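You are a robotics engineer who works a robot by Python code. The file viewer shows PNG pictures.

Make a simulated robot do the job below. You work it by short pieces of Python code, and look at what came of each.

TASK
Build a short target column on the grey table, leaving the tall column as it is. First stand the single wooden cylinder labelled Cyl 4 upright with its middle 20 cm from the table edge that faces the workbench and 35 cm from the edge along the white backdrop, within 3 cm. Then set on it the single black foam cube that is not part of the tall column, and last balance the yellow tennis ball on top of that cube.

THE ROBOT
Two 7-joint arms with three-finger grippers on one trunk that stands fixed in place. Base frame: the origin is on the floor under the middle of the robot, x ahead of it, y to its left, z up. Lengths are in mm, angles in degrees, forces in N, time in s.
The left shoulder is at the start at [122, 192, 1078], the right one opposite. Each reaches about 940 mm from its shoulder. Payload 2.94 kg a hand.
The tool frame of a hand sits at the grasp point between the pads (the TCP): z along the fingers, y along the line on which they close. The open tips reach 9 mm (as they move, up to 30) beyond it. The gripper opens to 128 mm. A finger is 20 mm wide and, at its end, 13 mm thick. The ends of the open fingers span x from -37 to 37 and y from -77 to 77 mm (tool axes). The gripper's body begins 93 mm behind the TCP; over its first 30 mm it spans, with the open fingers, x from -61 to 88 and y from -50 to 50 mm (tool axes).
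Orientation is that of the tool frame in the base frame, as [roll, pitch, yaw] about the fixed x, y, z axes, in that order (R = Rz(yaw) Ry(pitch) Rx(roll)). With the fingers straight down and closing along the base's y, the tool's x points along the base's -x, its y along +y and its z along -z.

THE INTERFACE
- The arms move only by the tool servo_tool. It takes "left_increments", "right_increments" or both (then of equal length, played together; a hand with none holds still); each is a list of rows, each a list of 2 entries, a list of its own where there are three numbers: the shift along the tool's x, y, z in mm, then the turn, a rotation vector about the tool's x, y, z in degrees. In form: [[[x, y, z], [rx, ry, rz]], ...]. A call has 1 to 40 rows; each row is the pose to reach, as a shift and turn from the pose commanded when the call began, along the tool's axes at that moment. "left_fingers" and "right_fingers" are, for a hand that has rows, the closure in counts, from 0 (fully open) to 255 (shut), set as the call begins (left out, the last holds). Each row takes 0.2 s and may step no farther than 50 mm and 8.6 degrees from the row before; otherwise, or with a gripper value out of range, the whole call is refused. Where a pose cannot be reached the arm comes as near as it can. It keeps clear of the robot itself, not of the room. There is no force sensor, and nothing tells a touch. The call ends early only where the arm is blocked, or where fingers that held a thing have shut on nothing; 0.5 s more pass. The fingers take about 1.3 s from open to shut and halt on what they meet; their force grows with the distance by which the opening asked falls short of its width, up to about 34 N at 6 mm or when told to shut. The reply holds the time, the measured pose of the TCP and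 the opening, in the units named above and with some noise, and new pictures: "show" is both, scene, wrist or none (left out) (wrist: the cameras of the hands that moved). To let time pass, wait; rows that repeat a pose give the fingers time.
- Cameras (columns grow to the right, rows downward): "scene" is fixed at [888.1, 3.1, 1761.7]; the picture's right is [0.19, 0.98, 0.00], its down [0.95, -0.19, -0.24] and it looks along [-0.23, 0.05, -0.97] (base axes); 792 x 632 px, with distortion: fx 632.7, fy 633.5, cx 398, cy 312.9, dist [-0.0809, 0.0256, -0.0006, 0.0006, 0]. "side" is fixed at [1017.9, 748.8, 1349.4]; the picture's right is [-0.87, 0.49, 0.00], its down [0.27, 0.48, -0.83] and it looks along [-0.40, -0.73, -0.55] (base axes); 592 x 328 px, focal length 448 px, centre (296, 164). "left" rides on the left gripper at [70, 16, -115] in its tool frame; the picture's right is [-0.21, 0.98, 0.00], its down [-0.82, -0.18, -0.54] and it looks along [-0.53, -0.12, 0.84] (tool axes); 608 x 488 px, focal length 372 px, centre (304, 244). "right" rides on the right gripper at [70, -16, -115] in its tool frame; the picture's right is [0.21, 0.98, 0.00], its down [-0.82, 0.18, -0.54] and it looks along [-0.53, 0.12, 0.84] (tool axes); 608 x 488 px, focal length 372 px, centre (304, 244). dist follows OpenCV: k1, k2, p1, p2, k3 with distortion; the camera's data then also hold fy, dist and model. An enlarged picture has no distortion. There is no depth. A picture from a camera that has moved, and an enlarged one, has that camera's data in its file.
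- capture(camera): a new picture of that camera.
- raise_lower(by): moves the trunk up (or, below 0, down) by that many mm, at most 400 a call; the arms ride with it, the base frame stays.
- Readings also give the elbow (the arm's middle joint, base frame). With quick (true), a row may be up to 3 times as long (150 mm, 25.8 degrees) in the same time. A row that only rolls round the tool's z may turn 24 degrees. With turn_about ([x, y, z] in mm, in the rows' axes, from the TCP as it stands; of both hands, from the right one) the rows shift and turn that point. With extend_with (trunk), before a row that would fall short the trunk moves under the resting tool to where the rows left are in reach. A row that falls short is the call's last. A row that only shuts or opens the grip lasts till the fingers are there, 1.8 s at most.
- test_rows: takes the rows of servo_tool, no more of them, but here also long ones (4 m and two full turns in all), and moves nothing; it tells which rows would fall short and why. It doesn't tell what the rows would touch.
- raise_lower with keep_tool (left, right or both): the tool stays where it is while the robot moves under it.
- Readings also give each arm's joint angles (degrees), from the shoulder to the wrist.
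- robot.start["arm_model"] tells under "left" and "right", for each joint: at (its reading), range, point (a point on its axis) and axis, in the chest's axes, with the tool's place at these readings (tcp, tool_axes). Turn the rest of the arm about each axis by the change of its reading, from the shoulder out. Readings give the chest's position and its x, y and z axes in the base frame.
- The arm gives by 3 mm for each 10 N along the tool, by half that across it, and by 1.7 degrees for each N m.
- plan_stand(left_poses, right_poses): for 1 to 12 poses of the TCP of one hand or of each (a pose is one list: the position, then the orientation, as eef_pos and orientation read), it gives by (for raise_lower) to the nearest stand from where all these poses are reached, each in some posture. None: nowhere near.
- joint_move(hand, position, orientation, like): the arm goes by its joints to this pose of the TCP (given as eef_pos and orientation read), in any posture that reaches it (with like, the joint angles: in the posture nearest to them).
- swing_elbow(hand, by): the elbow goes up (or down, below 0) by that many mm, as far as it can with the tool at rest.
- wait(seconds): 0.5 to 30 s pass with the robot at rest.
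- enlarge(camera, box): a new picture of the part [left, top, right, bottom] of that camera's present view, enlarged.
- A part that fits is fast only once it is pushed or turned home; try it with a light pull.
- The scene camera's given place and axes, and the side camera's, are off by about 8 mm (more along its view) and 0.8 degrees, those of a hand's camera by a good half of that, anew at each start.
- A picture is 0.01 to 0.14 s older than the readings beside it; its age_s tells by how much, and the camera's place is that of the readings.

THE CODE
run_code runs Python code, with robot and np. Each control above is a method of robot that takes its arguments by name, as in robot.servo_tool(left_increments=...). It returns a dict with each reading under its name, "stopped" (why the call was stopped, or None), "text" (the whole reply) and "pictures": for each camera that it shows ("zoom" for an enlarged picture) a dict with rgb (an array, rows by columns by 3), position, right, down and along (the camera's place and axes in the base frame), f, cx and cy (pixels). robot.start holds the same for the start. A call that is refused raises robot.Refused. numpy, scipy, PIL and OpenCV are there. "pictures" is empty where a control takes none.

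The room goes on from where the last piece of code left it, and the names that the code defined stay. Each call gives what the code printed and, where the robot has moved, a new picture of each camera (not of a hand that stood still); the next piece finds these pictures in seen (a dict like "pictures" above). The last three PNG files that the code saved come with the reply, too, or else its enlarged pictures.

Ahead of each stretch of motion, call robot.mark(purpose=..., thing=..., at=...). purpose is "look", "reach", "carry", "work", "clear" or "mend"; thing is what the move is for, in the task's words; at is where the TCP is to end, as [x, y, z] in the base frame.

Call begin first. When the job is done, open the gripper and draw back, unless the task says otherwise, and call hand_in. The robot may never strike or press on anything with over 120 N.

Request:
begin()

```text
The code runs in /workdir/runs/start0.
clock: 0.0
left_eef_pos: [473.1, 320.8, 1065.6]
left_orientation: [-179.9, 0.0, -180.0]
left_grip_width: 128.0
left_joint angles: [90.9, 98.4, -20.6, 113.4, 112.8, -115.2, 48.4]
left_elbow: [251.4, 527.8, 1150.9]
right_eef_pos: [552.5, -172.4, 1039.0]
right_orientation: [180.0, 0.0, 179.9]
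right_grip_width: 128.0
right_joint angles: [113.7, 72.6, -43.7, 106.7, -76.7, 115.2, -115.2]
right_elbow: [395.0, -430.8, 1129.2]
trunk travel left (down, up): [-286.0, 261.0]
chest position: [76.0, 0.3, 1084.9]
chest axes: [[0.8168, -0.0003, -0.577], [0.0004, 1.0, 0.0], [0.577, -0.0002, 0.8168]]
at 0 s; pictures: scene, right, left, side
```

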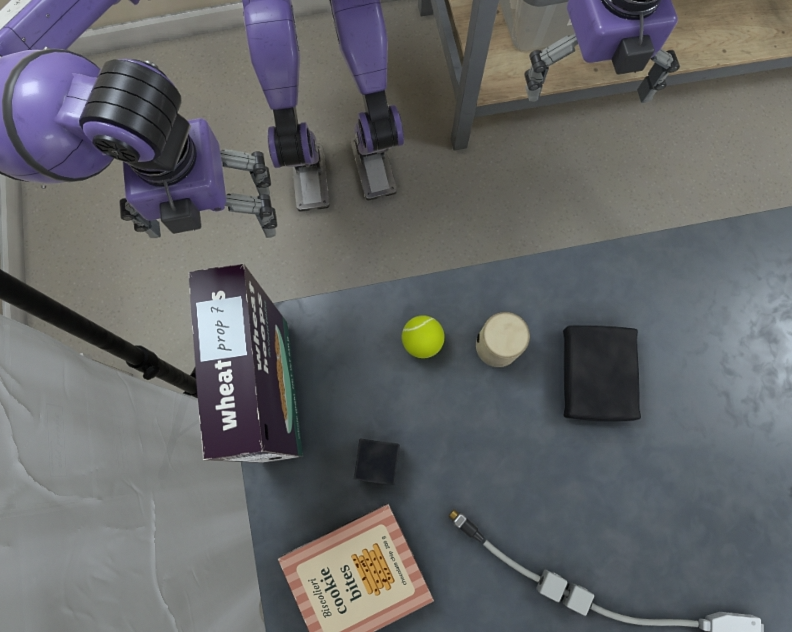

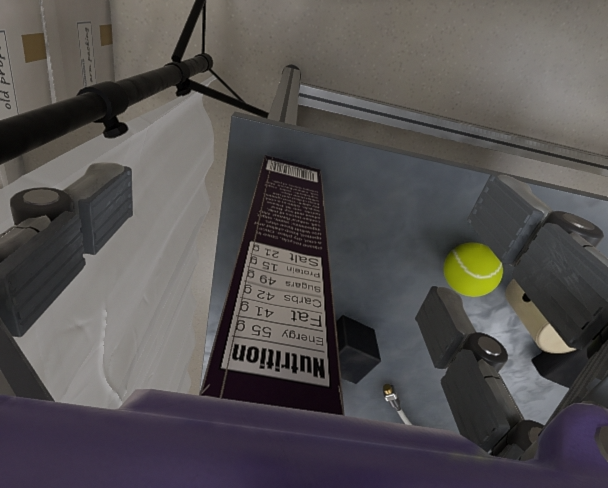

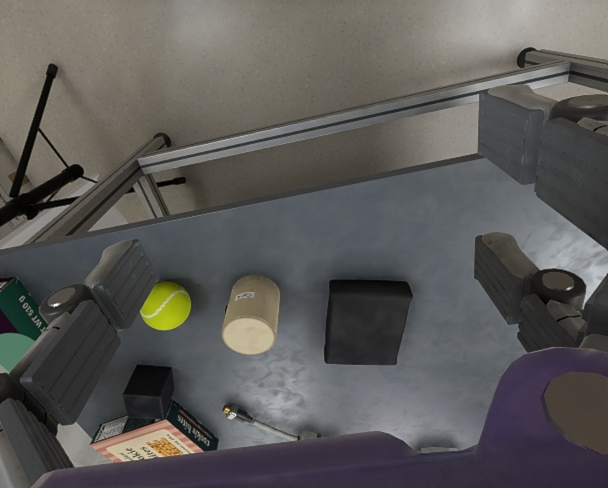

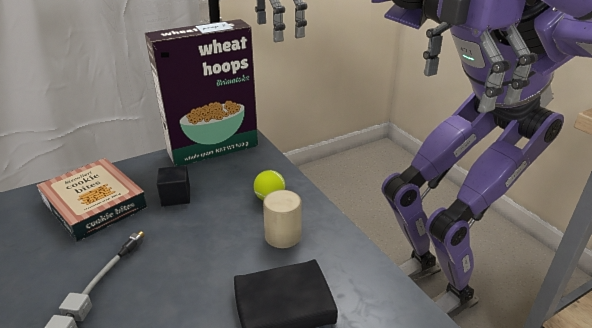

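```python
import json
s=robot.start
print(s.keys())
for k,v in s['pictures'].items():
    print(k,{a:(b if a!='rgb' else b.shape) for a,b in v.items()})
print(s['arm_model'])
print(s['text'])
from PIL import Image
for k in ['scene','side','left']:
    im=Image.fromarray(s['pictures'][k]['rgb']); im=im.resize((im.width*2,im.height*2),Image.LANCZOS); im.save(k+'0.png')
```

```text
dict_keys(['stopped', 'text', 'clock', 'left_eef_pos', 'left_orientation', 'left_grip_width', 'left_joint angles', 'left_elbow', 'right_eef_pos', 'right_orientation', 'right_grip_width', 'right_joint angles', 'right_elbow', 'trunk travel left (down, up)', 'chest position', 'chest axes', 'pictures', 'arm_model'])
scene {'position': array([ 888.1,    3.1, 1761.7]), 'right': array([0.1932, 0.9812, 0.    ]), 'down': array([ 0.9532, -0.1877, -0.2372]), 'along': array([-0.2327,  0.0458, -0.9715]), 'f': 632.7, 'cx': 398.0, 'cy': 312.9, 'fy': 633.5, 'dist': array([-0.0809,  0.0256, -0.0006,  0.0006,  0.    ]), 'model': 'radial', 'age_s': 0.042, 'rgb': (632, 792, 3)}
right {'position': array([ 481.4, -188.5, 1155.2]), 'right': array([-2.120e-01,  9.773e-01,  6.000e-04]), 'down': array([0.8215, 0.1778, 0.5417]), 'along': array([ 0.5293,  0.1153, -0.8406]), 'f': 371.6, 'cx': 304.0, 'cy': 244.0, 'age_s': 0.02, 'rgb': (488, 608, 3)}
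left {'position': array([ 403.7,  336.6, 1181.1]), 'right': array([ 0.2148,  0.9767, -0.    ]), 'down': array([ 0.8211, -0.1806,  0.5416]), 'along': array([ 0.5289, -0.1164, -0.8407]), 'f': 371.6, 'cx': 304.0, 'cy': 244.0, 'age_s': 0.038, 'rgb': (488, 608, 3)}
side {'position': array([1017.9,  748.8, 1349.4]), 'right': array([-0.8742,  0.4855,  0.    ]), 'down': array([ 0.2689,  0.4842, -0.8326]), 'along': array([-0.4043, -0.7279, -0.5538]), 'f': 448.3, 'cx': 296.0, 'cy': 164.0, 'age_s': 0.08, 'rgb': (328, 592, 3)}
{'left': {'at': [90.88, 98.42, -20.57, 113.37, 112.8, -115.17, 48.44], 'range': [[-66.0, 170.0], [-23.0, 147.0], [-147.0, 147.0], [2.0, 144.0], [-164.0, 164.0], [-115.0, 115.0], [-172.0, 172.0]], 'point': [[20.0, 125.6, 0.0], [41.6, 192.1, 20.9], [58.2, 295.1, 53.1], [107.4, 525.2, 155.7], [142.3, 475.5, 249.7], [198.3, 320.9, 408.4], [230.0, 320.8, 363.5]], 'axis': [[0.0, -0.9553, -0.2955], [-0.0153, -0.2955, 0.9552], [-0.1524, -0.9435, -0.2943], [0.9306, -0.0367, -0.3642], [-0.2451, 0.6766, -0.6944], [-0.6113, -0.6637, -0.431], [-0.5768, 0.0008, 0.8169]], 'slides': [False, False, False, False, False, False, False], 'tcp': [335.6, 320.7, 214.0], 'tool_axes': [[-0.8169, -0.0004, -0.5768], [0.0001, 1.0, -0.0009], [0.5768, -0.0008, -0.8169]]}, 'right': {'at': [113.66, 72.57, -43.65, 106.72, -76.73, 115.16, -115.25], 'range': [[-66.0, 170.0], [-23.0, 147.0], [-147.0, 147.0], [2.0, 144.0], [-164.0, 164.0], [-115.0, 115.0], [-172.0, 172.0]], 'point': [[20.0, -125.6, 0.0], [39.8, -189.7, 28.9], [96.6, -268.2, 79.2], [236.4, -431.4, 219.7], [261.6, -359.2, 301.5], [277.7, -172.4, 432.0], [309.4, -172.4, 387.1]], 'axis': [[0.0, -0.9553, 0.2955], [0.4013, -0.2707, -0.875], [0.5203, -0.7188, 0.461], [-0.8224, -0.2765, 0.4972], [0.0705, 0.8177, 0.5713], [-0.7382, 0.428,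 -0.5215], [0.5773, 0.0008, -0.8165]], 'slides': [False, False, False, False, False, False, False], 'tcp': [415.1, -172.2, 237.7], 'tool_axes': [[-0.8165, 0.0016, -0.5773], [0.0008, 1.0, 0.0015], [0.5773, 0.0008, -0.8165]]}}
clock: 0.0
left_eef_pos: [473.1, 320.8, 1065.6]
left_orientation: [-179.9, 0.0, -180.0]
left_grip_width: 128.0
left_joint angles: [90.9, 98.4, -20.6, 113.4, 112.8, -115.2, 48.4]
left_elbow: [251.4, 527.8, 1150.9]
right_eef_pos: [552.5, -172.4, 1039.0]
right_orientation: [180.0, 0.0, 179.9]
right_grip_width: 128.0
right_joint angles: [113.7, 72.6, -43.7, 106.7, -76.7, 115.2, -115.2]
right_elbow: [395.0, -430.8, 1129.2]
trunk travel left (down, up): [-286.0, 261.0]
chest position: [76.0, 0.3, 1084.9]
chest axes: [[0.8168, -0.0003, -0.577], [0.0004, 1.0, 0.0], [0.577, -0.0002, 0.8168]]
at 0 s; pictures: scene0.png, side0.png, left0.png
```

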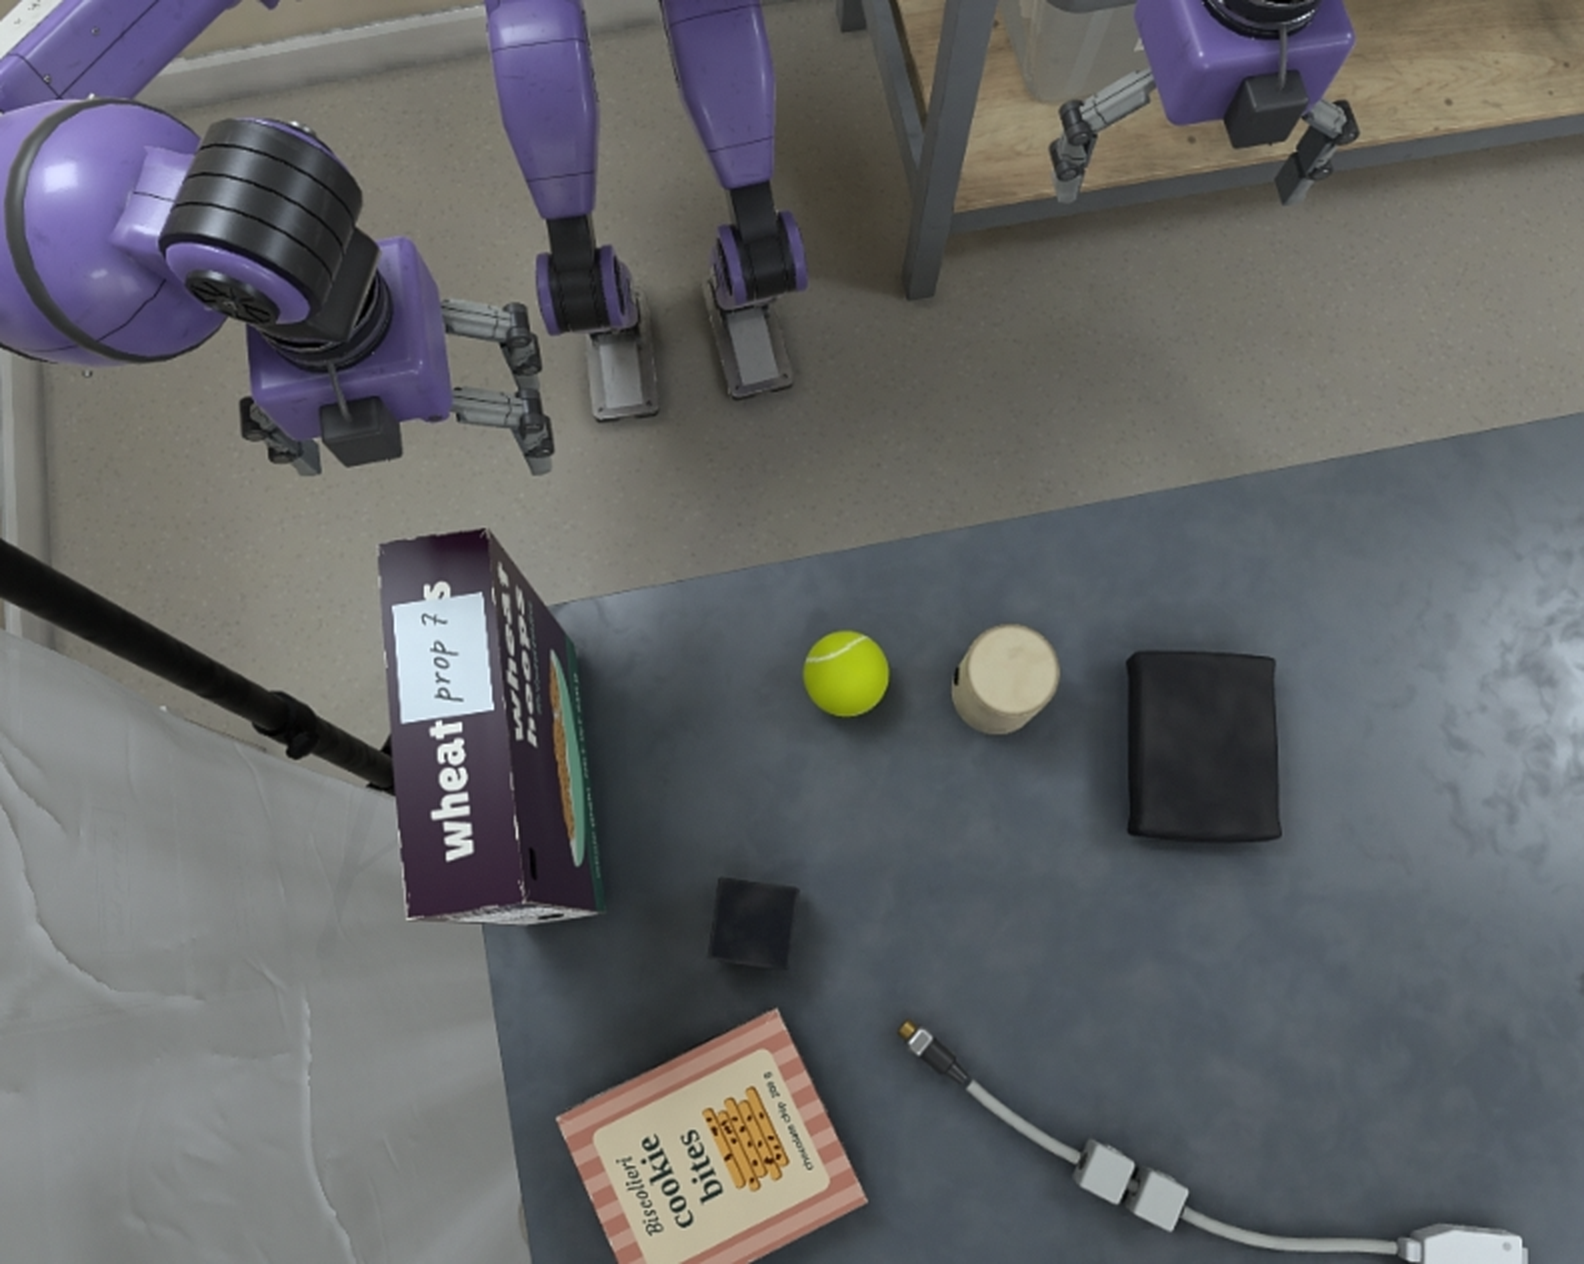

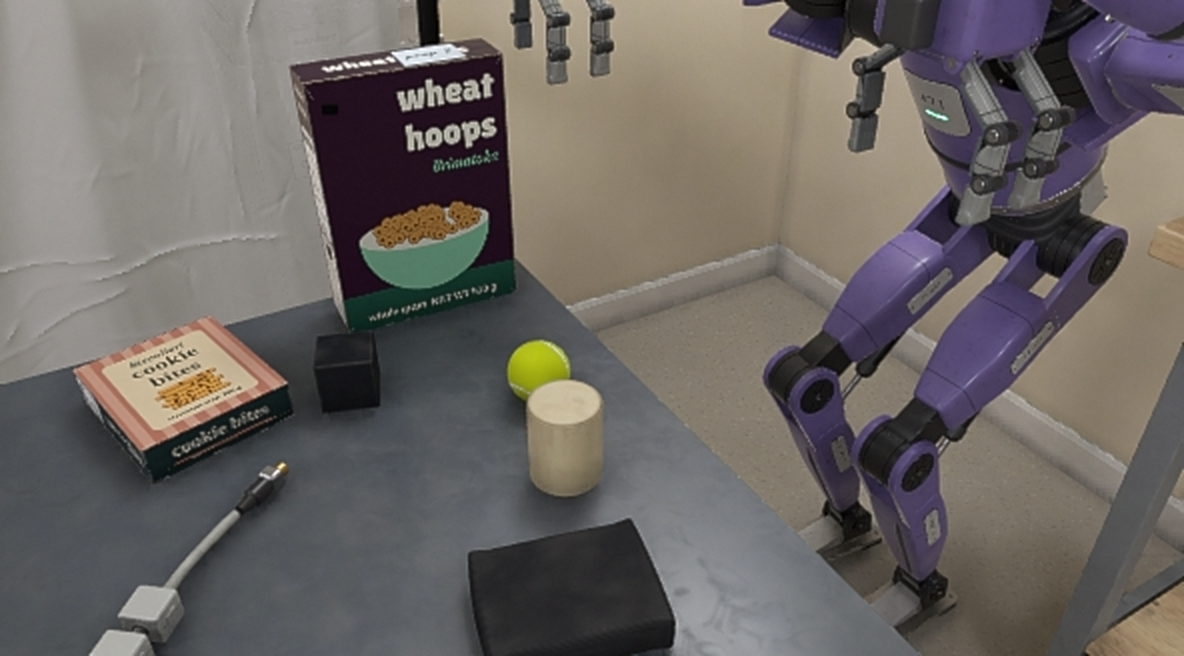

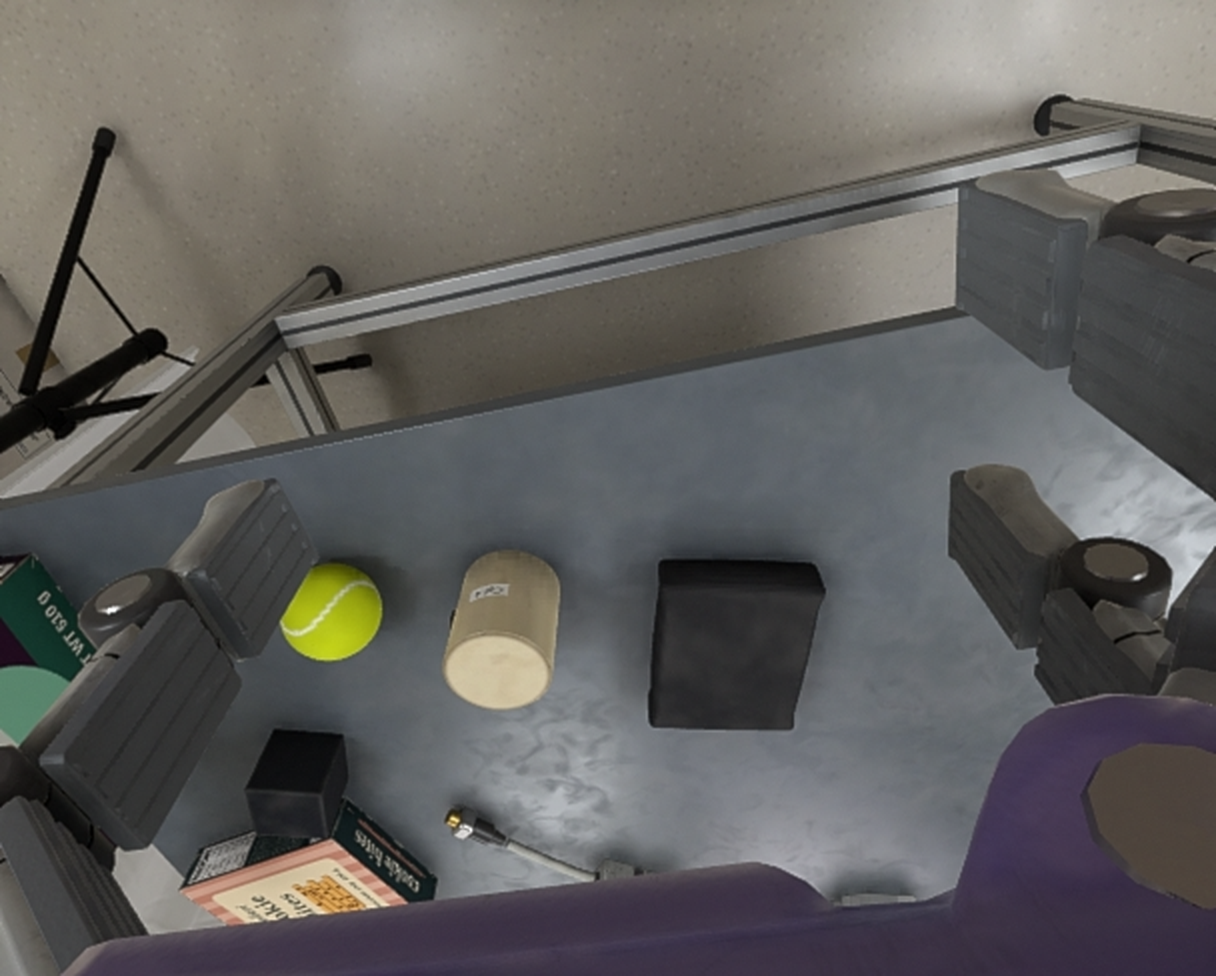

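```python
import cv2
P0=robot.start['pictures']
Z={}
def enl(cam,box,name):
    r=robot.enlarge(camera=cam,box=box); p=r['pictures']['zoom']; Z[name]=p
    Image.fromarray(p['rgb']).save(name+'.png'); print(name,p['rgb'].shape,{k:v for k,v in p.items() if k!='rgb'})
    return p
enl('left',[200,260,310,370],'l_cyl')
enl('scene',[385,290,545,390],'s_cyl')
enl('side',[235,160,325,255],'d_cyl')
```

```text
l_cyl (488, 608, 3) {'position': array([ 403.7,  336.6, 1181.1]), 'right': array([ 0.2148,  0.9767, -0.    ]), 'down': array([ 0.8211, -0.1806,  0.5416]), 'along': array([ 0.5289, -0.1164, -0.8407]), 'f': 1648.7, 'cx': 521.4, 'cy': -71.0, 'age_s': 0.038}
s_cyl (632, 792, 3) {'position': array([ 888.1,    3.1, 1761.7]), 'right': array([0.1932, 0.9812, 0.    ]), 'down': array([ 0.9532, -0.1877, -0.2372]), 'along': array([-0.2327,  0.0458, -0.9715]), 'f': 3116.9, 'cx': 63.8, 'cy': 181.9, 'age_s': 0.042}
d_cyl (328, 592, 3) {'position': array([1017.9,  748.8, 1349.4]), 'right': array([-0.8742,  0.4855,  0.    ]), 'down': array([ 0.2689,  0.4842, -0.8326]), 'along': array([-0.4043, -0.7279, -0.5538]), 'f': 1547.9, 'cx': 351.2, 'cy': 13.8, 'age_s': 0.08}
at 0 s; pictures: l_cyl.png, s_cyl.png, d_cyl.png
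```

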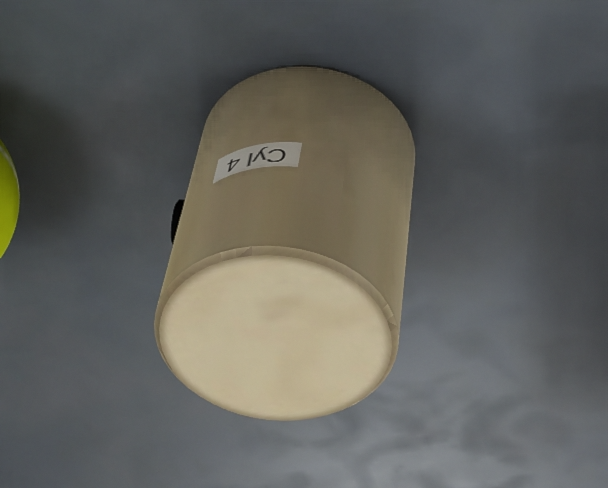

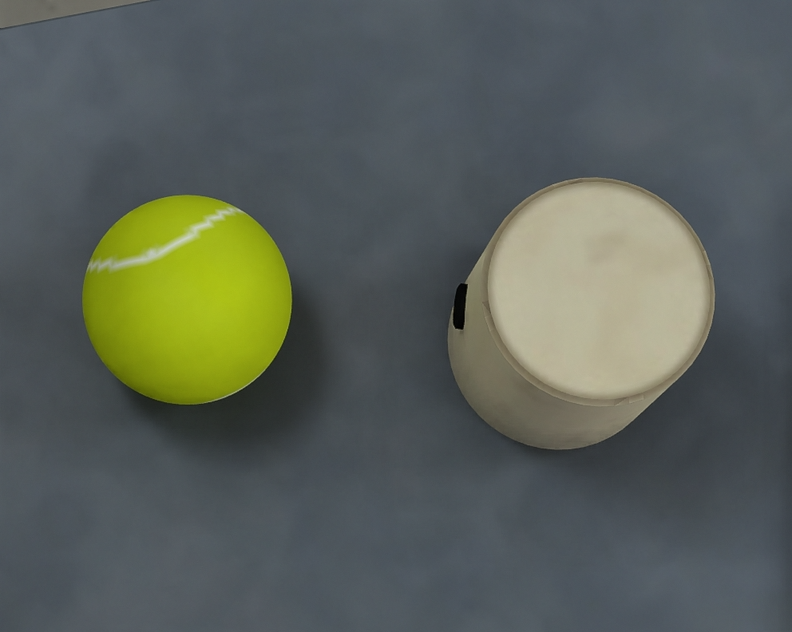

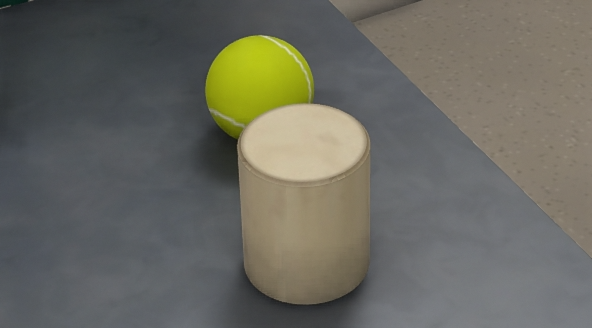

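```python
enl('left',[100,345,200,435],'l_cube')
enl('scene',[330,420,425,500],'s_cube')
enl('side',[135,155,215,215],'d_cube')
```

```text
l_cube (488, 608, 3) {'position': array([ 403.7,  336.6, 1181.1]), 'right': array([ 0.2148,  0.9767, -0.    ]), 'down': array([ 0.8211, -0.1806,  0.5416]), 'along': array([ 0.5289, -0.1164, -0.8407]), 'f': 2015.1, 'cx': 1139.0, 'cy': -547.6, 'age_s': 0.038}
s_cube (632, 792, 3) {'position': array([ 888.1,    3.1, 1761.7]), 'right': array([0.1932, 0.9812, 0.    ]), 'down': array([ 0.9532, -0.1877, -0.2372]), 'along': array([-0.2327,  0.0458, -0.9715]), 'f': 4925.0, 'cx': 557.1, 'cy': -835.3, 'age_s': 0.042}
d_cube (328, 592, 3) {'position': array([1017.9,  748.8, 1349.4]), 'right': array([-0.8742,  0.4855,  0.    ]), 'down': array([ 0.2689,  0.4842, -0.8326]), 'along': array([-0.4043, -0.7279, -0.5538]), 'f': 2450.9, 'cx': 957.5, 'cy': 49.2, 'age_s': 0.08}
at 0 s; pictures: l_cube.png, s_cube.png, d_cube.png
```

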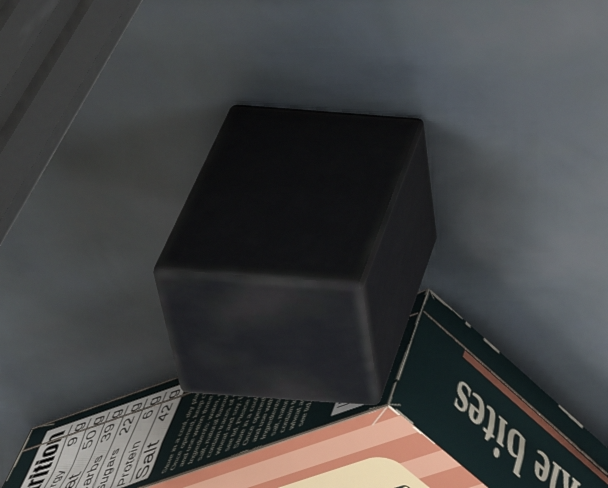

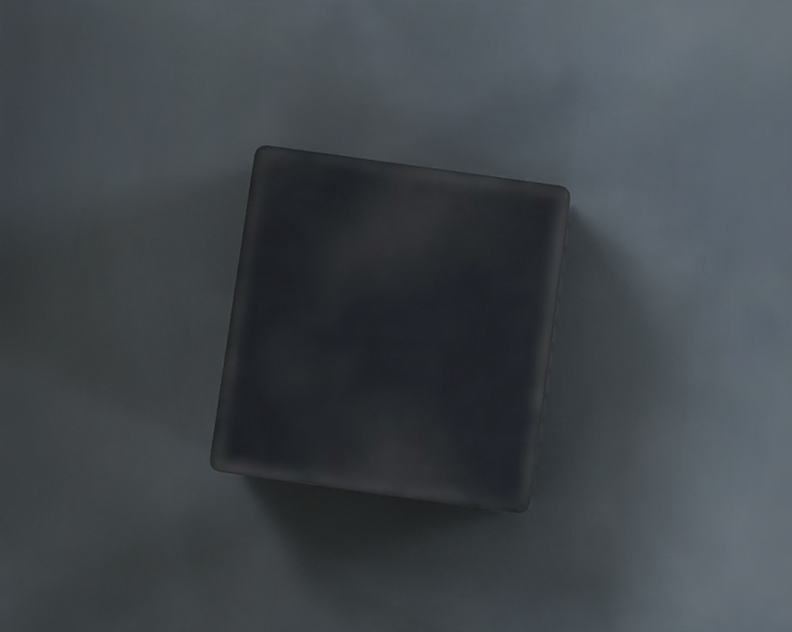

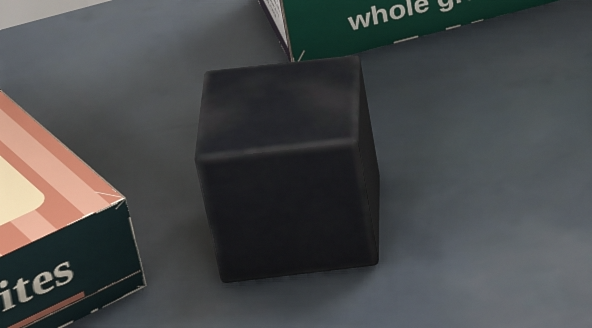

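```python
enl('right',[310,305,430,415],'r_cube')
enl('right',[430,225,590,365],'r_ball')
enl('right',[200,90,340,200],'r_corner')
```

```text
r_cube (488, 608, 3) {'position': array([ 481.4, -188.5, 1155.2]), 'right': array([-2.120e-01,  9.773e-01,  6.000e-04]), 'down': array([0.8215, 0.1778, 0.5417]), 'along': array([ 0.5293,  0.1153, -0.8406]), 'f': 1648.7, 'cx': 11.2, 'cy': -270.6, 'age_s': 0.02}
r_ball (488, 608, 3) {'position': array([ 481.4, -188.5, 1155.2]), 'right': array([-2.120e-01,  9.773e-01,  6.000e-04]), 'down': array([0.8215, 0.1778, 0.5417]), 'along': array([ 0.5293,  0.1153, -0.8406]), 'f': 1295.4, 'cx': -414.1, 'cy': 66.2, 'age_s': 0.02}
r_corner (488, 608, 3) {'position': array([ 481.4, -188.5, 1155.2]), 'right': array([-2.120e-01,  9.773e-01,  6.000e-04]), 'down': array([0.8215, 0.1778, 0.5417]), 'along': array([ 0.5293,  0.1153, -0.8406]), 'f': 1614.0, 'cx': 451.7, 'cy': 673.9, 'age_s': 0.02}
at 0 s; pictures: r_cube.png, r_ball.png, r_corner.png
```

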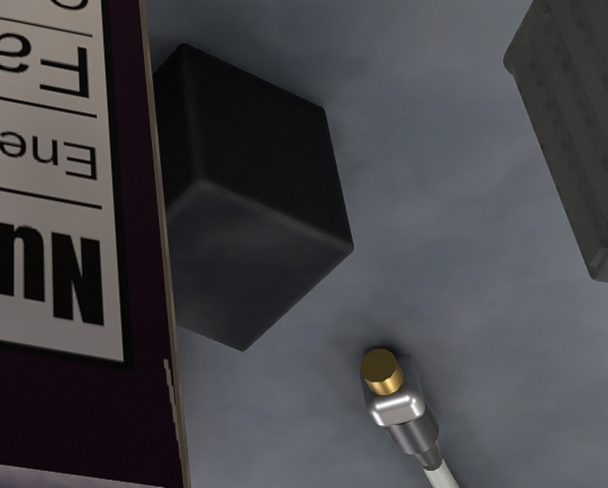

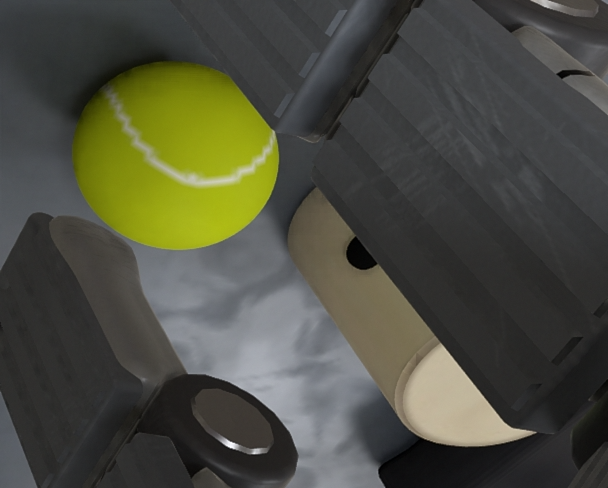

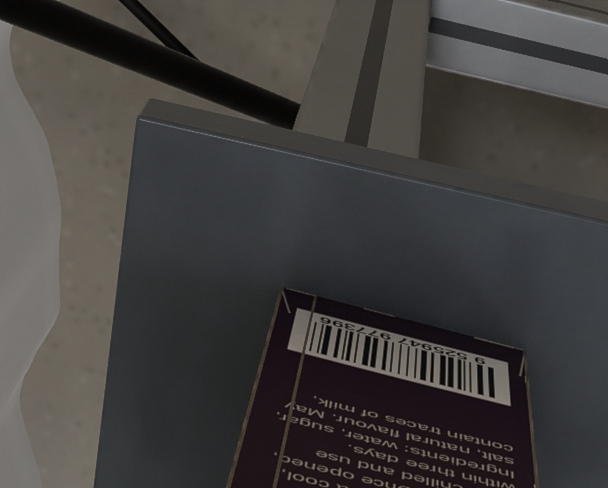

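```python
from scipy.spatial.transform import Rotation as Rot
from scipy.optimize import least_squares
np.set_printoptions(precision=2,suppress=True,linewidth=160)
def nrm(p,uv):
    uv=np.array(uv,float)
    if 'dist' in p and p['dist'] is not None:
        K=np.array([[p['f'],0,p['cx']],[0,p['fy'],p['cy']],[0,0,1]])
        return cv2.undistortPoints(uv.reshape(-1,1,2),K,np.array(p['dist'])).reshape(uv.shape)
    return (uv-[p['cx'],p['cy']])/p['f']
def axes(p):
    M=np.array([p['right'],p['down'],p['along']]).T
    U,_,V=np.linalg.svd(M); return U@V
def ray(p,uv):
    n=nrm(p,uv); d=axes(p)@np.r_[n,1]; return np.array(p['position'],float),d/np.linalg.norm(d)
def onz(p,uv,z):
    o,d=ray(p,uv); return o+d*(z-o[2])/d[2]
def tri(obs):
    A=np.zeros((3,3));b=np.zeros(3);R=[]
    for p,uv in obs:
        o,d=ray(p,uv);M=np.eye(3)-np.outer(d,d);A+=M;b+=M@o;R.append((M,o))
    x=np.linalg.solve(A,b); return x,np.array([np.linalg.norm(M@(x-o)) for M,o in R])
def proj(p,X):
    c=(np.atleast_2d(X)-p['position'])@axes(p); n=c[:,:2]/c[:,2:]
    if 'dist' in p and p['dist'] is not None:
        K=np.array([[p['f'],0,p['cx']],[0,p['fy'],p['cy']],[0,0,1]])
        return cv2.projectPoints(c,np.zeros(3),np.zeros(3),K,np.array(p['dist']))[0].reshape(-1,2)
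    return n*p['f']+[p['cx'],p['cy']]
print('ball',tri([(Z['s_cyl'],(187,299.5)),(Z['d_cyl'],(260,89)),(Z['r_ball'],(176,155)),(P0['left'],(165,306))]))
print('cyl top',tri([(Z['s_cyl'],(600,290)),(Z['d_cyl'],(304,143)),(Z['l_cyl'],(277,336))]))
print('cube top -x+y',tri([(Z['s_cube'],(569,187)),(Z['d_cube'],(357,143)),(Z['l_cube'],(362,281)),(Z['r_cube'],(353,247))]))
print('cube top -x-y',tri([(Z['s_cube'],(258,145)),(Z['d_cube'],(359,56)),(Z['l_cube'],(155,269)),(Z['r_cube'],(203,183))]))
print('cube top +x+y',tri([(Z['s_cube'],(528,512)),(Z['d_cube'],(195,158)),(Z['l_cube'],(380,404)),(Z['r_cube'],(244,351))]))
print('cube bot -x+y',tri([(Z['d_cube'],(379,264)),(Z['l_cube'],(423,119)),(Z['r_cube'],(325,106))]))
enl('scene',[265,490,495,632],'s_cookie')
enl('side',[25,150,165,250],'d_cookie')
enl('left',[80,380,270,475],'l_cookie')
```

```text
ball (array([702.78,  73.53, 796.8 ]), array([5.88, 4.08, 5.39, 1.24]))
cyl top (array([733.58, 193.48, 852.42]), array([2.69, 3.82, 3.25]))
cube top -x+y (array([857.07,   5.76, 820.65]), array([5.88, 2.85, 2.73, 6.8 ]))
cube top -x-y (array([838.27, -48.8 , 821.62]), array([4.76, 2.42, 2.45, 5.47]))
cube top +x+y (array([912.25, -12.79, 821.5 ]), array([5.62, 2.97, 3.34, 7.07]))
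cube bot -x+y (array([856.94,   2.91, 762.45]), array([2.75, 5.32, 4.41]))
s_cookie (632, 792, 3) {'position': array([ 888.1,    3.1, 1761.7]), 'right': array([0.19, 0.98, 0.  ]), 'down': array([ 0.95, -0.19, -0.24]), 'along': array([-0.23,  0.05, -0.97]), 'f': 2128.9, 'cx': 458.6, 'cy': -498.8, 'age_s': 0.042}
d_cookie (328, 592, 3) {'position': array([1017.9,  748.8, 1349.4]), 'right': array([-0.87,  0.49,  0.  ]), 'down': array([ 0.27,  0.48, -0.83]), 'along': array([-0.4 , -0.73, -0.55]), 'f': 1470.5, 'cx': 955.3, 'cy': 45.9, 'age_s': 0.08}
l_cookie (488, 608, 3) {'position': array([ 403.7,  336.6, 1181.1]), 'right': array([ 0.21,  0.98, -0.  ]), 'down': array([ 0.82, -0.18,  0.54]), 'along': array([ 0.53, -0.12, -0.84]), 'f': 1189.3, 'cx': 716.8, 'cy': -292.8, 'age_s': 0.038}
at 0 s; pictures: s_cookie.png, d_cookie.png, l_cookie.png
```

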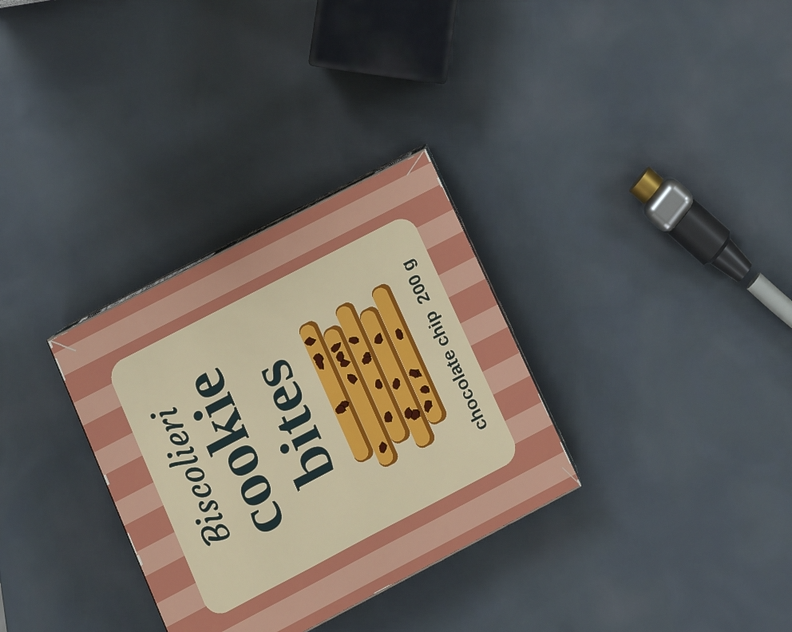

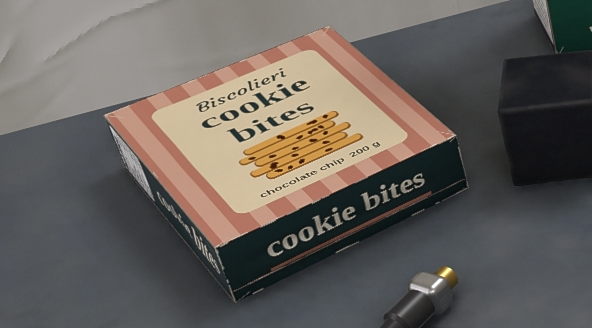

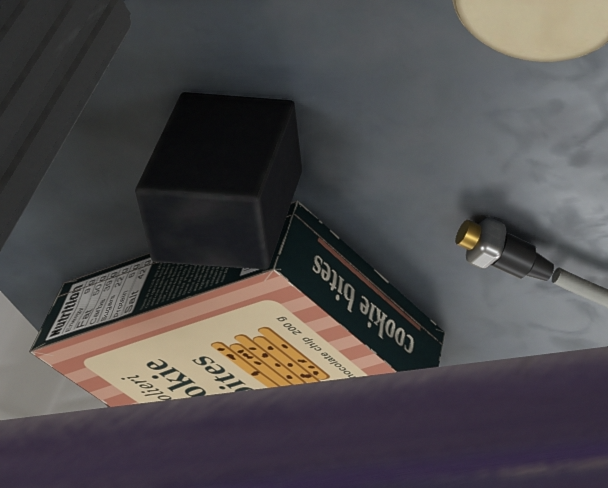

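```python
enl('scene',[170,255,330,475],'s_cer')
enl('side',[130,10,290,175],'d_cer')
enl('right',[180,140,380,420],'r_cer')
```

```text
s_cer (632, 792, 3) {'position': array([ 888.1,    3.1, 1761.7]), 'right': array([0.19, 0.98, 0.  ]), 'down': array([ 0.95, -0.19, -0.24]), 'along': array([-0.23,  0.05, -0.97]), 'f': 1794.1, 'cx': 821.2, 'cy': 165.5, 'age_s': 0.042}
d_cer (328, 592, 3) {'position': array([1017.9,  748.8, 1349.4]), 'right': array([-0.87,  0.49,  0.  ]), 'down': array([ 0.27,  0.48, -0.83]), 'along': array([-0.4 , -0.73, -0.55]), 'f': 891.2, 'cx': 467.0, 'cy': 306.1, 'age_s': 0.08}
r_cer (488, 608, 3) {'position': array([ 481.4, -188.5, 1155.2]), 'right': array([-0.21,  0.98,  0.  ]), 'down': array([0.82, 0.18, 0.54]), 'along': array([ 0.53,  0.12, -0.84]), 'f': 647.7, 'cx': 345.8, 'cy': 181.3, 'age_s': 0.02}
at 0 s; pictures: s_cer.png, d_cer.png, r_cer.png
```

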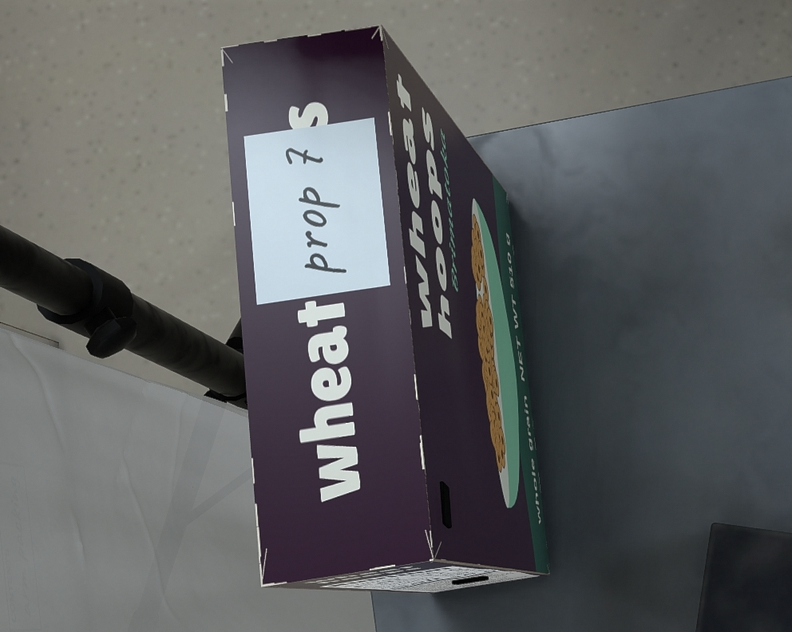

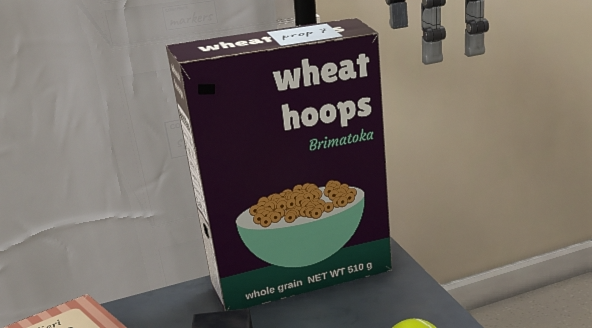

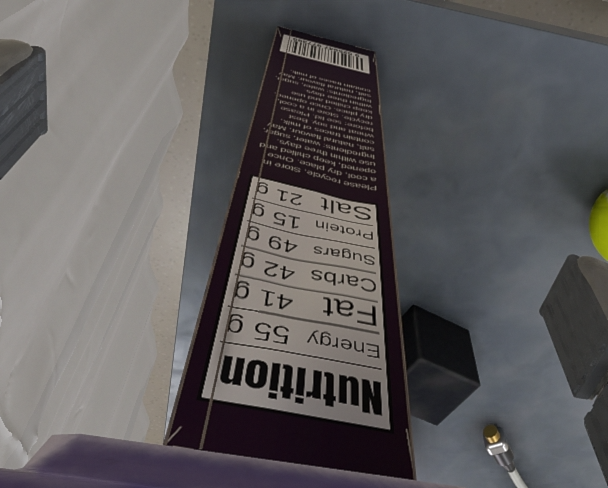

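```python
from scipy.ndimage import map_coordinates, gaussian_filter
def edgepts(p,a,b,n=12,w=5,sign=None,ch=None):
    g=p['rgb'].astype(float)
    g=g.mean(2) if ch is None else ch(g)
    g=gaussian_filter(g,0.8)
    a=np.array(a,float);b=np.array(b,float);t=(b-a)/np.linalg.norm(b-a);nn=np.array([-t[1],t[0]])
    out=[]
    for s in np.linspace(0,1,n):
        c=a+(b-a)*s; ks=np.arange(-w,w+.01,.25)
        prof=np.mean([map_coordinates(g,[(c+t*j)[1]+ks*nn[1],(c+t*j)[0]+ks*nn[0]],order=1) for j in (-2,-1,0,1,2)],0)
        d=np.gradient(prof); i=np.argmax(abs(d) if sign is None else d*sign)
        out.append(c+nn*ks[i])
    return np.array(out)
e_s_near=edgepts(P0['scene'],(285,300),(785,207),w=4)
e_s_right=edgepts(P0['scene'],(242.5,470),(264,625),w=4,n=6)
e_d_near=edgepts(P0['side'],(268,140),(456,324),w=4)
e_d_right=np.array(list(edgepts(P0['side'],(3,191),(34,184),w=4,n=3))+list(edgepts(P0['side'],(115,161),(162,149),w=4,n=3)))
for nm,p,e in [('sn',P0['scene'],e_s_near),('sr',P0['scene'],e_s_right),('dn',P0['side'],e_d_near),('dr',P0['side'],e_d_right)]:
    print(nm);print(np.array([np.r_[u,onz(p,u,762)[:2]] for u in e]).T)
print(onz(Z['r_corner'],(138,119),762),onz(Z['r_corner'],(95,486),762),onz(Z['r_corner'],(605,223),762))
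enl('left',[0,140,260,290],'l_e1')
enl('left',[240,130,490,280],'l_e2')
enl('scene',[520,540,792,632],'s_cab')
```

```text
sn
[[ 284.95  330.36  375.82  421.32  466.73  512.18  557.64  603.09  648.5   694.    739.45  784.91]
 [ 299.75  291.05  282.6   274.39  265.69  257.24  248.78  240.33  231.63  223.42  214.96  206.51]
 [ 591.1   590.99  591.26  591.92  591.68  591.82  591.92  591.99  591.57  592.01  591.97  591.92]
 [-127.33  -51.62   24.32  100.65  177.62  255.4   334.22  414.27  495.82  578.9   663.81  750.61]]
sr
[[ 241.51  245.56  250.6   254.9   259.45  264.25]
 [ 470.14  501.17  532.07  563.07  594.03  624.97]
 [ 847.49  894.83  941.45  987.28 1032.45 1077.01]
 [-235.99 -236.64 -235.85 -236.3  -236.46 -236.32]]
dn
[[ 268.35  285.62  302.53  319.8   336.89  354.15  371.07  386.41  404.73  422.17  438.73  454.43]
 [ 139.64  156.19  173.1   189.65  206.37  222.92  239.83  258.34  273.82  290.19  307.45  325.61]
 [ 596.39  594.55  594.32  592.78  592.03  590.73  590.72  595.71  591.24  589.67  590.69  594.  ]
 [-156.85  -65.41   17.03   90.14  156.46  216.3   271.3   323.32  367.79  409.74  449.19  486.2 ]]
dr
[[   3.     18.39   33.78  115.12  138.56  162.  ]
 [ 191.    187.01  183.02  161.48  155.24  149.  ]
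 [1196.16 1166.47 1136.03  961.15  905.89  848.19]
 [-239.36 -239.46 -239.56 -242.22 -243.22 -244.27]]
[ 591.69 -240.49  762.  ] [ 690.45 -241.3   762.  ] [ 592.26 -125.68  762.  ]
l_e1 (488, 608, 3) {'position': array([ 403.7,  336.6, 1181.1]), 'right': array([ 0.21,  0.98, -0.  ]), 'down': array([ 0.82, -0.18,  0.54]), 'along': array([ 0.53, -0.12, -0.84]), 'f': 869.1, 'cx': 710.9, 'cy': 311.8, 'age_s': 0.038}
l_e2 (488, 608, 3) {'position': array([ 403.7,  336.6, 1181.1]), 'right': array([ 0.21,  0.98, -0.  ]), 'down': array([ 0.82, -0.18,  0.54]), 'along': array([ 0.53, -0.12, -0.84]), 'f': 903.8, 'cx': 155.6, 'cy': 338.8, 'age_s': 0.038}
s_cab (632, 792, 3) {'position': array([ 888.1,    3.1, 1761.7]), 'right': array([0.19, 0.98, 0.  ]), 'down': array([ 0.95, -0.19, -0.24]), 'along': array([-0.23,  0.05, -0.97]), 'f': 1738.3, 'cx': -339.7, 'cy': -291.3, 'age_s': 0.042}
at 0 s; pictures: l_e1.png, l_e2.png, s_cab.png
```

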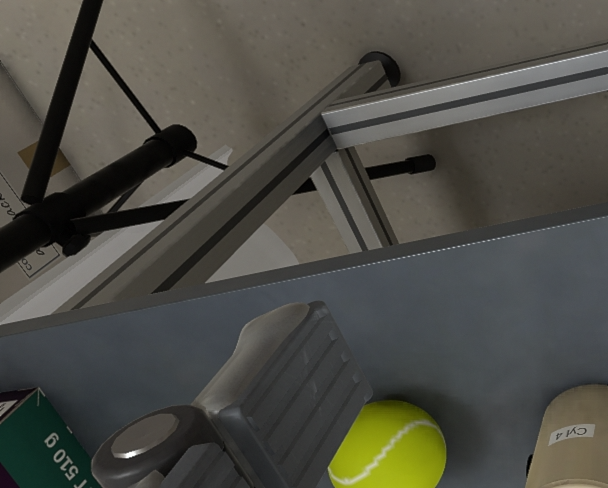

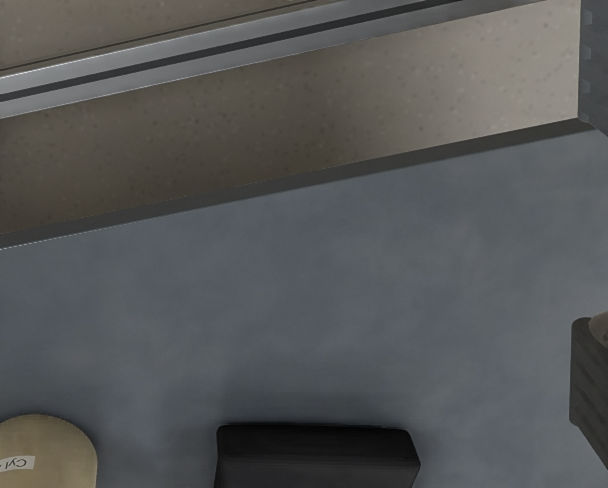

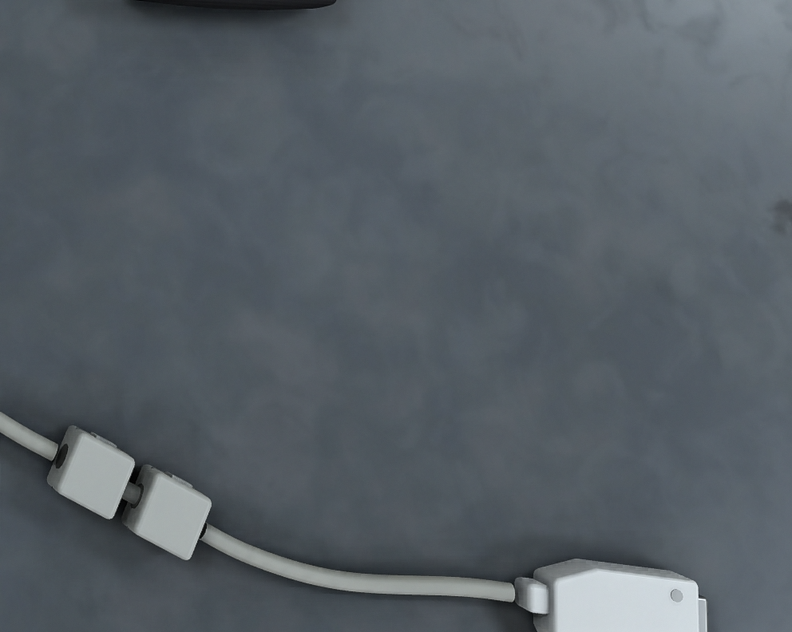

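```python
def camname(k): return {'s':'scene','d':'side','l':'left','r':'right'}[k[0]]
V=dict(Z); V.update({'s_0':P0['scene'],'d_0':P0['side'],'l_0':P0['left'],'r_0':P0['right']})
def ballfit(p,seed=None,show=None):
    rgb=p['rgb'].astype(float)
    sc=(rgb[...,1]-rgb[...,2])/(rgb[...,1]+rgb[...,2]+10)
    m=((sc>0.42)&(rgb[...,1]>=rgb[...,0]*0.97)).astype(np.uint8)
    m=cv2.morphologyEx(m,cv2.MORPH_CLOSE,cv2.getStructuringElement(cv2.MORPH_ELLIPSE,(21,21)))
    cs,_=cv2.findContours(m,cv2.RETR_EXTERNAL,cv2.CHAIN_APPROX_NONE); c=max(cs,key=cv2.contourArea)[:,0].astype(float)
    n=nrm(p,c); D=np.c_[n,np.ones(len(n))]; D/=np.linalg.norm(D,axis=1)[:,None]
    rng=np.random.default_rng(0);best=None;tol=1.0/p['f']
    for _ in range(1500):
        i=rng.choice(len(D),3,replace=False)
        try:a=np.linalg.solve(D[i],np.ones(3))
        except: continue
        na=np.linalg.norm(a)
        if na<1: continue
        e=abs(np.arccos(np.clip(D@a/na,-1,1))-np.arccos(1/na))<tol
        if best is None or e.sum()>best.sum(): best=e
    a=np.linalg.lstsq(D[best],np.ones(best.sum()),rcond=None)[0];na=np.linalg.norm(a)
    return a[:2]/a[2]*p['f']+[p['cx'],p['cy']],np.arccos(1/na)+0.5/p['f'],best.mean()
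BF={k:ballfit(V[k]) for k in ['s_cyl','d_cyl','r_ball','l_0']};print(BF)
F={'ball':[(k,BF[k][0]) for k in BF],
'cyltop':[('s_cyl',(600,290)),('d_cyl',(304,143)),('l_cyl',(277,337))],
'c_mp':[('s_cube',(568,187)),('d_cube',(357,143)),('l_cube',(362,281)),('r_cube',(353,247))],
'c_mm':[('s_cube',(259,146)),('d_cube',(359,56)),('l_cube',(155,269)),('r_cube',(203,183))],
'c_pp':[('s_cube',(527,511)),('d_cube',(195,158)),('l_cube',(380,404)),('r_cube',(244,351))],
'c_pm':[('s_cube',(212,468)),('d_cube',(205,71)),('l_cube',(181,391))],
'Tc_mp':[('d_cube',(379,264)),('l_cube',(423,119)),('r_cube',(325,106))],
'Tc_mm':[('l_cube',(233,105)),('r_cube',(183,43))],
'Tc_pp':[('l_cube',(437,238)),('d_cube',(221,282))],
'k1':[('s_cookie',(425,148)),('d_cookie',(457,136)),('l_cookie',(275,269))],
'k2':[('s_cookie',(48,341)),('d_cookie',(327,27)),('l_cookie',(30,351))],
'k3':[('s_cookie',(580,486)),('d_cookie',(217,247))],
'Tk1':[('d_cookie',(467,187)),('l_cookie',(297,201))],
'Tk3':[('d_cookie',(235,302)),('l_cookie',(445,333))],
'plug':[('s_cookie',(641,178)),('l_cookie',(463,233)),('r_cube',(379,365))],
'w1':[('s_cer',(381,26)),('d_cer',(378,33))],
'w2':[('s_cer',(221,47)),('d_cer',(358,18))],
'w3':[('s_cer',(433,560)),('d_cer',(179,63))],
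'w4':[('s_cer',(262,586)),('d_cer',(166,46))],
'Tw3':[('s_cer',(550,573)),('d_cer',(225,311))],
'Tw1':[('s_cer',(506,194)),('d_cer',(391,271)),('r_corner',(526,349)),('l_e1',(39,387))],
}
Ln=[('s_0',u) for u in e_s_near]+[('d_0',u) for u in e_d_near[[0,1,2,3,4,5,6,8,9,10]]]+[('r_corner',(138,119)),('r_corner',(605,223)),('l_e1',(0,336)),('l_e1',(607,216)),('l_e2',(0,249)),('l_e2',(590,129))]
Lr=[('s_0',u) for u in e_s_right]+[('d_0',u) for u in e_d_right]+[('r_corner',(138,119)),('r_corner',(95,486)),('r_cer',(166,430))]
CN=['scene','side','left','right']
def corr(p,c):
    A=axes(p); q=dict(p); A2=A@Rot.from_rotvec(np.radians(c[3:])).as_matrix()
    q['position']=np.array(p['position'])+A@c[:3]; q['right'],q['down'],q['along']=A2.T; return q
names=list(F)
def res(x):
    C={n:x[6*i:6*i+6] for i,n in enumerate(CN)}; zt,x0,y0,yaw=x[24:28]; X=x[28:].reshape(-1,3)
    Q={k:corr(V[k],C[camname(k)]) for k in V}; r=[]
    for n,pt in zip(names,X):
        for k,uv in F[n]:
            o,d=ray(Q[k],uv); r+=list(np.cross(pt-o,d)/(0.4 if n=='ball' else 0.9))
        if n[0]=='T': r.append((pt[2]-zt-0.3)/0.6)
    for k,uv in Ln:
        q=onz(Q[k],uv,zt); r.append((q[0]-x0+np.radians(yaw)*(q[1]-110))/1.2)
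    for k,uv in Lr:
        q=onz(Q[k],uv,zt); r.append((q[1]-y0-np.radians(yaw)*(q[0]-790))/1.2)
    for g in (['w1','w2','w3','w4'],['k1','k2','k3']):
        z=np.array([X[names.index(a)][2] for a in g]); r+=list((z-z.mean())/0.7)
    for a,b in (('w1','Tw1'),('w3','Tw3')): r+=list((X[names.index(a)]-X[names.index(b)])[:2]/0.8)
    for n in CN:
        s=1 if n in('scene','side') else .55
        r+=list(C[n]/(s*np.array([4.5,4.5,7,.47,.47,.47])))
    return np.array(r)
x0=np.r_[np.zeros(24),762,592,-240,0,np.concatenate([tri([(V[k],uv) for k,uv in F[n]])[0] for n in names])]
sol=least_squares(res,x0); x=sol.x
sd=np.sqrt(np.diag(np.linalg.inv(sol.jac.T@sol.jac)))
print(sol.cost,len(sol.fun)); CC={n:x[6*i:6*i+6] for i,n in enumerate(CN)}; print(CC); print(x[24:28],sd[24:28])
PT=dict(zip(names,x[28:].reshape(-1,3)))
for n in names: print(n,PT[n])
print(sd[28:34])
for k in BF: print(k,2*np.sin(BF[k][1])*np.linalg.norm(PT['ball']-corr(V[k],CC[camname(k)])['position']))
q=corr(V['s_cyl'],CC['scene']); print(onz(q,(486,291),PT['cyltop'][2]-2)-onz(q,(715,291),PT['cyltop'][2]-2))
```

```text
{'s_cyl': (array([186.92, 299.83]), np.float64(0.03349093993950038), np.float64(0.8423728813559322)), 'd_cyl': (array([259.28,  89.43]), np.float64(0.03464415644687305), np.float64(0.6711864406779661)), 'r_ball': (array([171.81, 154.08]), np.float64(0.0657015664395324), np.float64(0.8061594202898551)), 'l_0': (array([165.72, 305.13]), np.float64(0.058061797926073716), np.float64(0.7969924812030075))}
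24.08383228033028 259
{'scene': array([-4.97,  0.96,  9.3 ,  0.03, -0.04,  0.  ]), 'side': array([ -1.35,   2.39, -12.38,  -0.13,   0.46,   0.44]), 'left': array([-1.72,  0.43,  1.68,  0.46, -0.16, -0.08]), 'right': array([ 2.25,  0.04, -3.66, -0.11,  0.21, -0.34])}
[ 761.31  591.5  -238.89   -0.04] [3.11 1.95 2.73 0.15]
ball [700.06  73.57 793.7 ]
cyltop [730.92 190.46 845.34]
c_mp [854.26   5.91 819.43]
c_mm [835.54 -48.35 820.64]
c_pp [909.38 -12.59 820.46]
c_pm [890.55 -67.63 820.61]
Tc_mp [854.     6.02 761.7 ]
Tc_mm [836.36 -48.94 761.66]
Tc_pp [909.77 -12.83 761.8 ]
k1 [934.46 -26.06 802.58]
k2 [ 980.39 -196.25  802.31]
k3 [1077.43   11.04  802.54]
Tk1 [935.3  -26.87 761.55]
Tk3 [1078.17   11.19  761.6 ]
plug [966.77  63.2  773.07]
w1 [ 628.96 -132.92 1062.59]
w2 [ 624.77 -196.86 1062.49]
w3 [ 841.92 -142.5  1062.48]
w4 [ 839.13 -206.21 1062.25]
Tw3 [ 841.75 -142.79  762.16]
Tw1 [ 629.07 -133.18  760.91]
[2.05 1.94 2.94 2.14 1.97 2.85]
s_cyl 65.59394294003255
d_cyl 65.29842913291895
r_ball 65.59368585440339
l_0 64.05789533493339
[-13.17 -66.88   0.  ]
at 0 s; pictures: none, as the robot has not moved
```

```python
R0=Rot.from_euler('xyz',[180,0,180],degrees=True)
def ori(yaw,tilt=0,side=0):
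    # yaw about base z; tilt: fingers lean toward (yawed) +x
    return Rot.from_euler('z',yaw,degrees=True)*Rot.from_euler('y',-tilt,degrees=True)*Rot.from_euler('x',side,degrees=True)*R0
def pose(p,R): return [float(v) for v in p]+[float(v) for v in R.as_euler('xyz',degrees=True)]
def ps(**k):
    try:
        r=robot.plan_stand(**k); return r['text']
    except robot.Refused as e: return 'REF '+str(e)
print('cyl',ps(left_poses=[pose([731,190,825],ori(0)),pose([791,111,825],ori(0))]))
print('top',ps(left_poses=[pose([791,111,880],ori(0)),pose([791,111,940],ori(0)),pose([791,111,1010],ori(0))]))
for t in (0,10,15,20,25,30,40):
    print(t,'L',ps(left_poses=[pose([872,-31,803],ori(-19,t))]),'| R',ps(right_poses=[pose([872,-31,803],ori(-19,t))]))
```

```text
cyl by: None
top by: None
0 L by: None | R by: None
10 L by: None | R by: None
15 L by: None | R by: None
20 L by: None | R by: None
25 L by: None | R by: -100.0
30 L by: None | R by: -100.0
40 L by: 0.0 | R by: -200.0
at 0 s; pictures: scene, side
```

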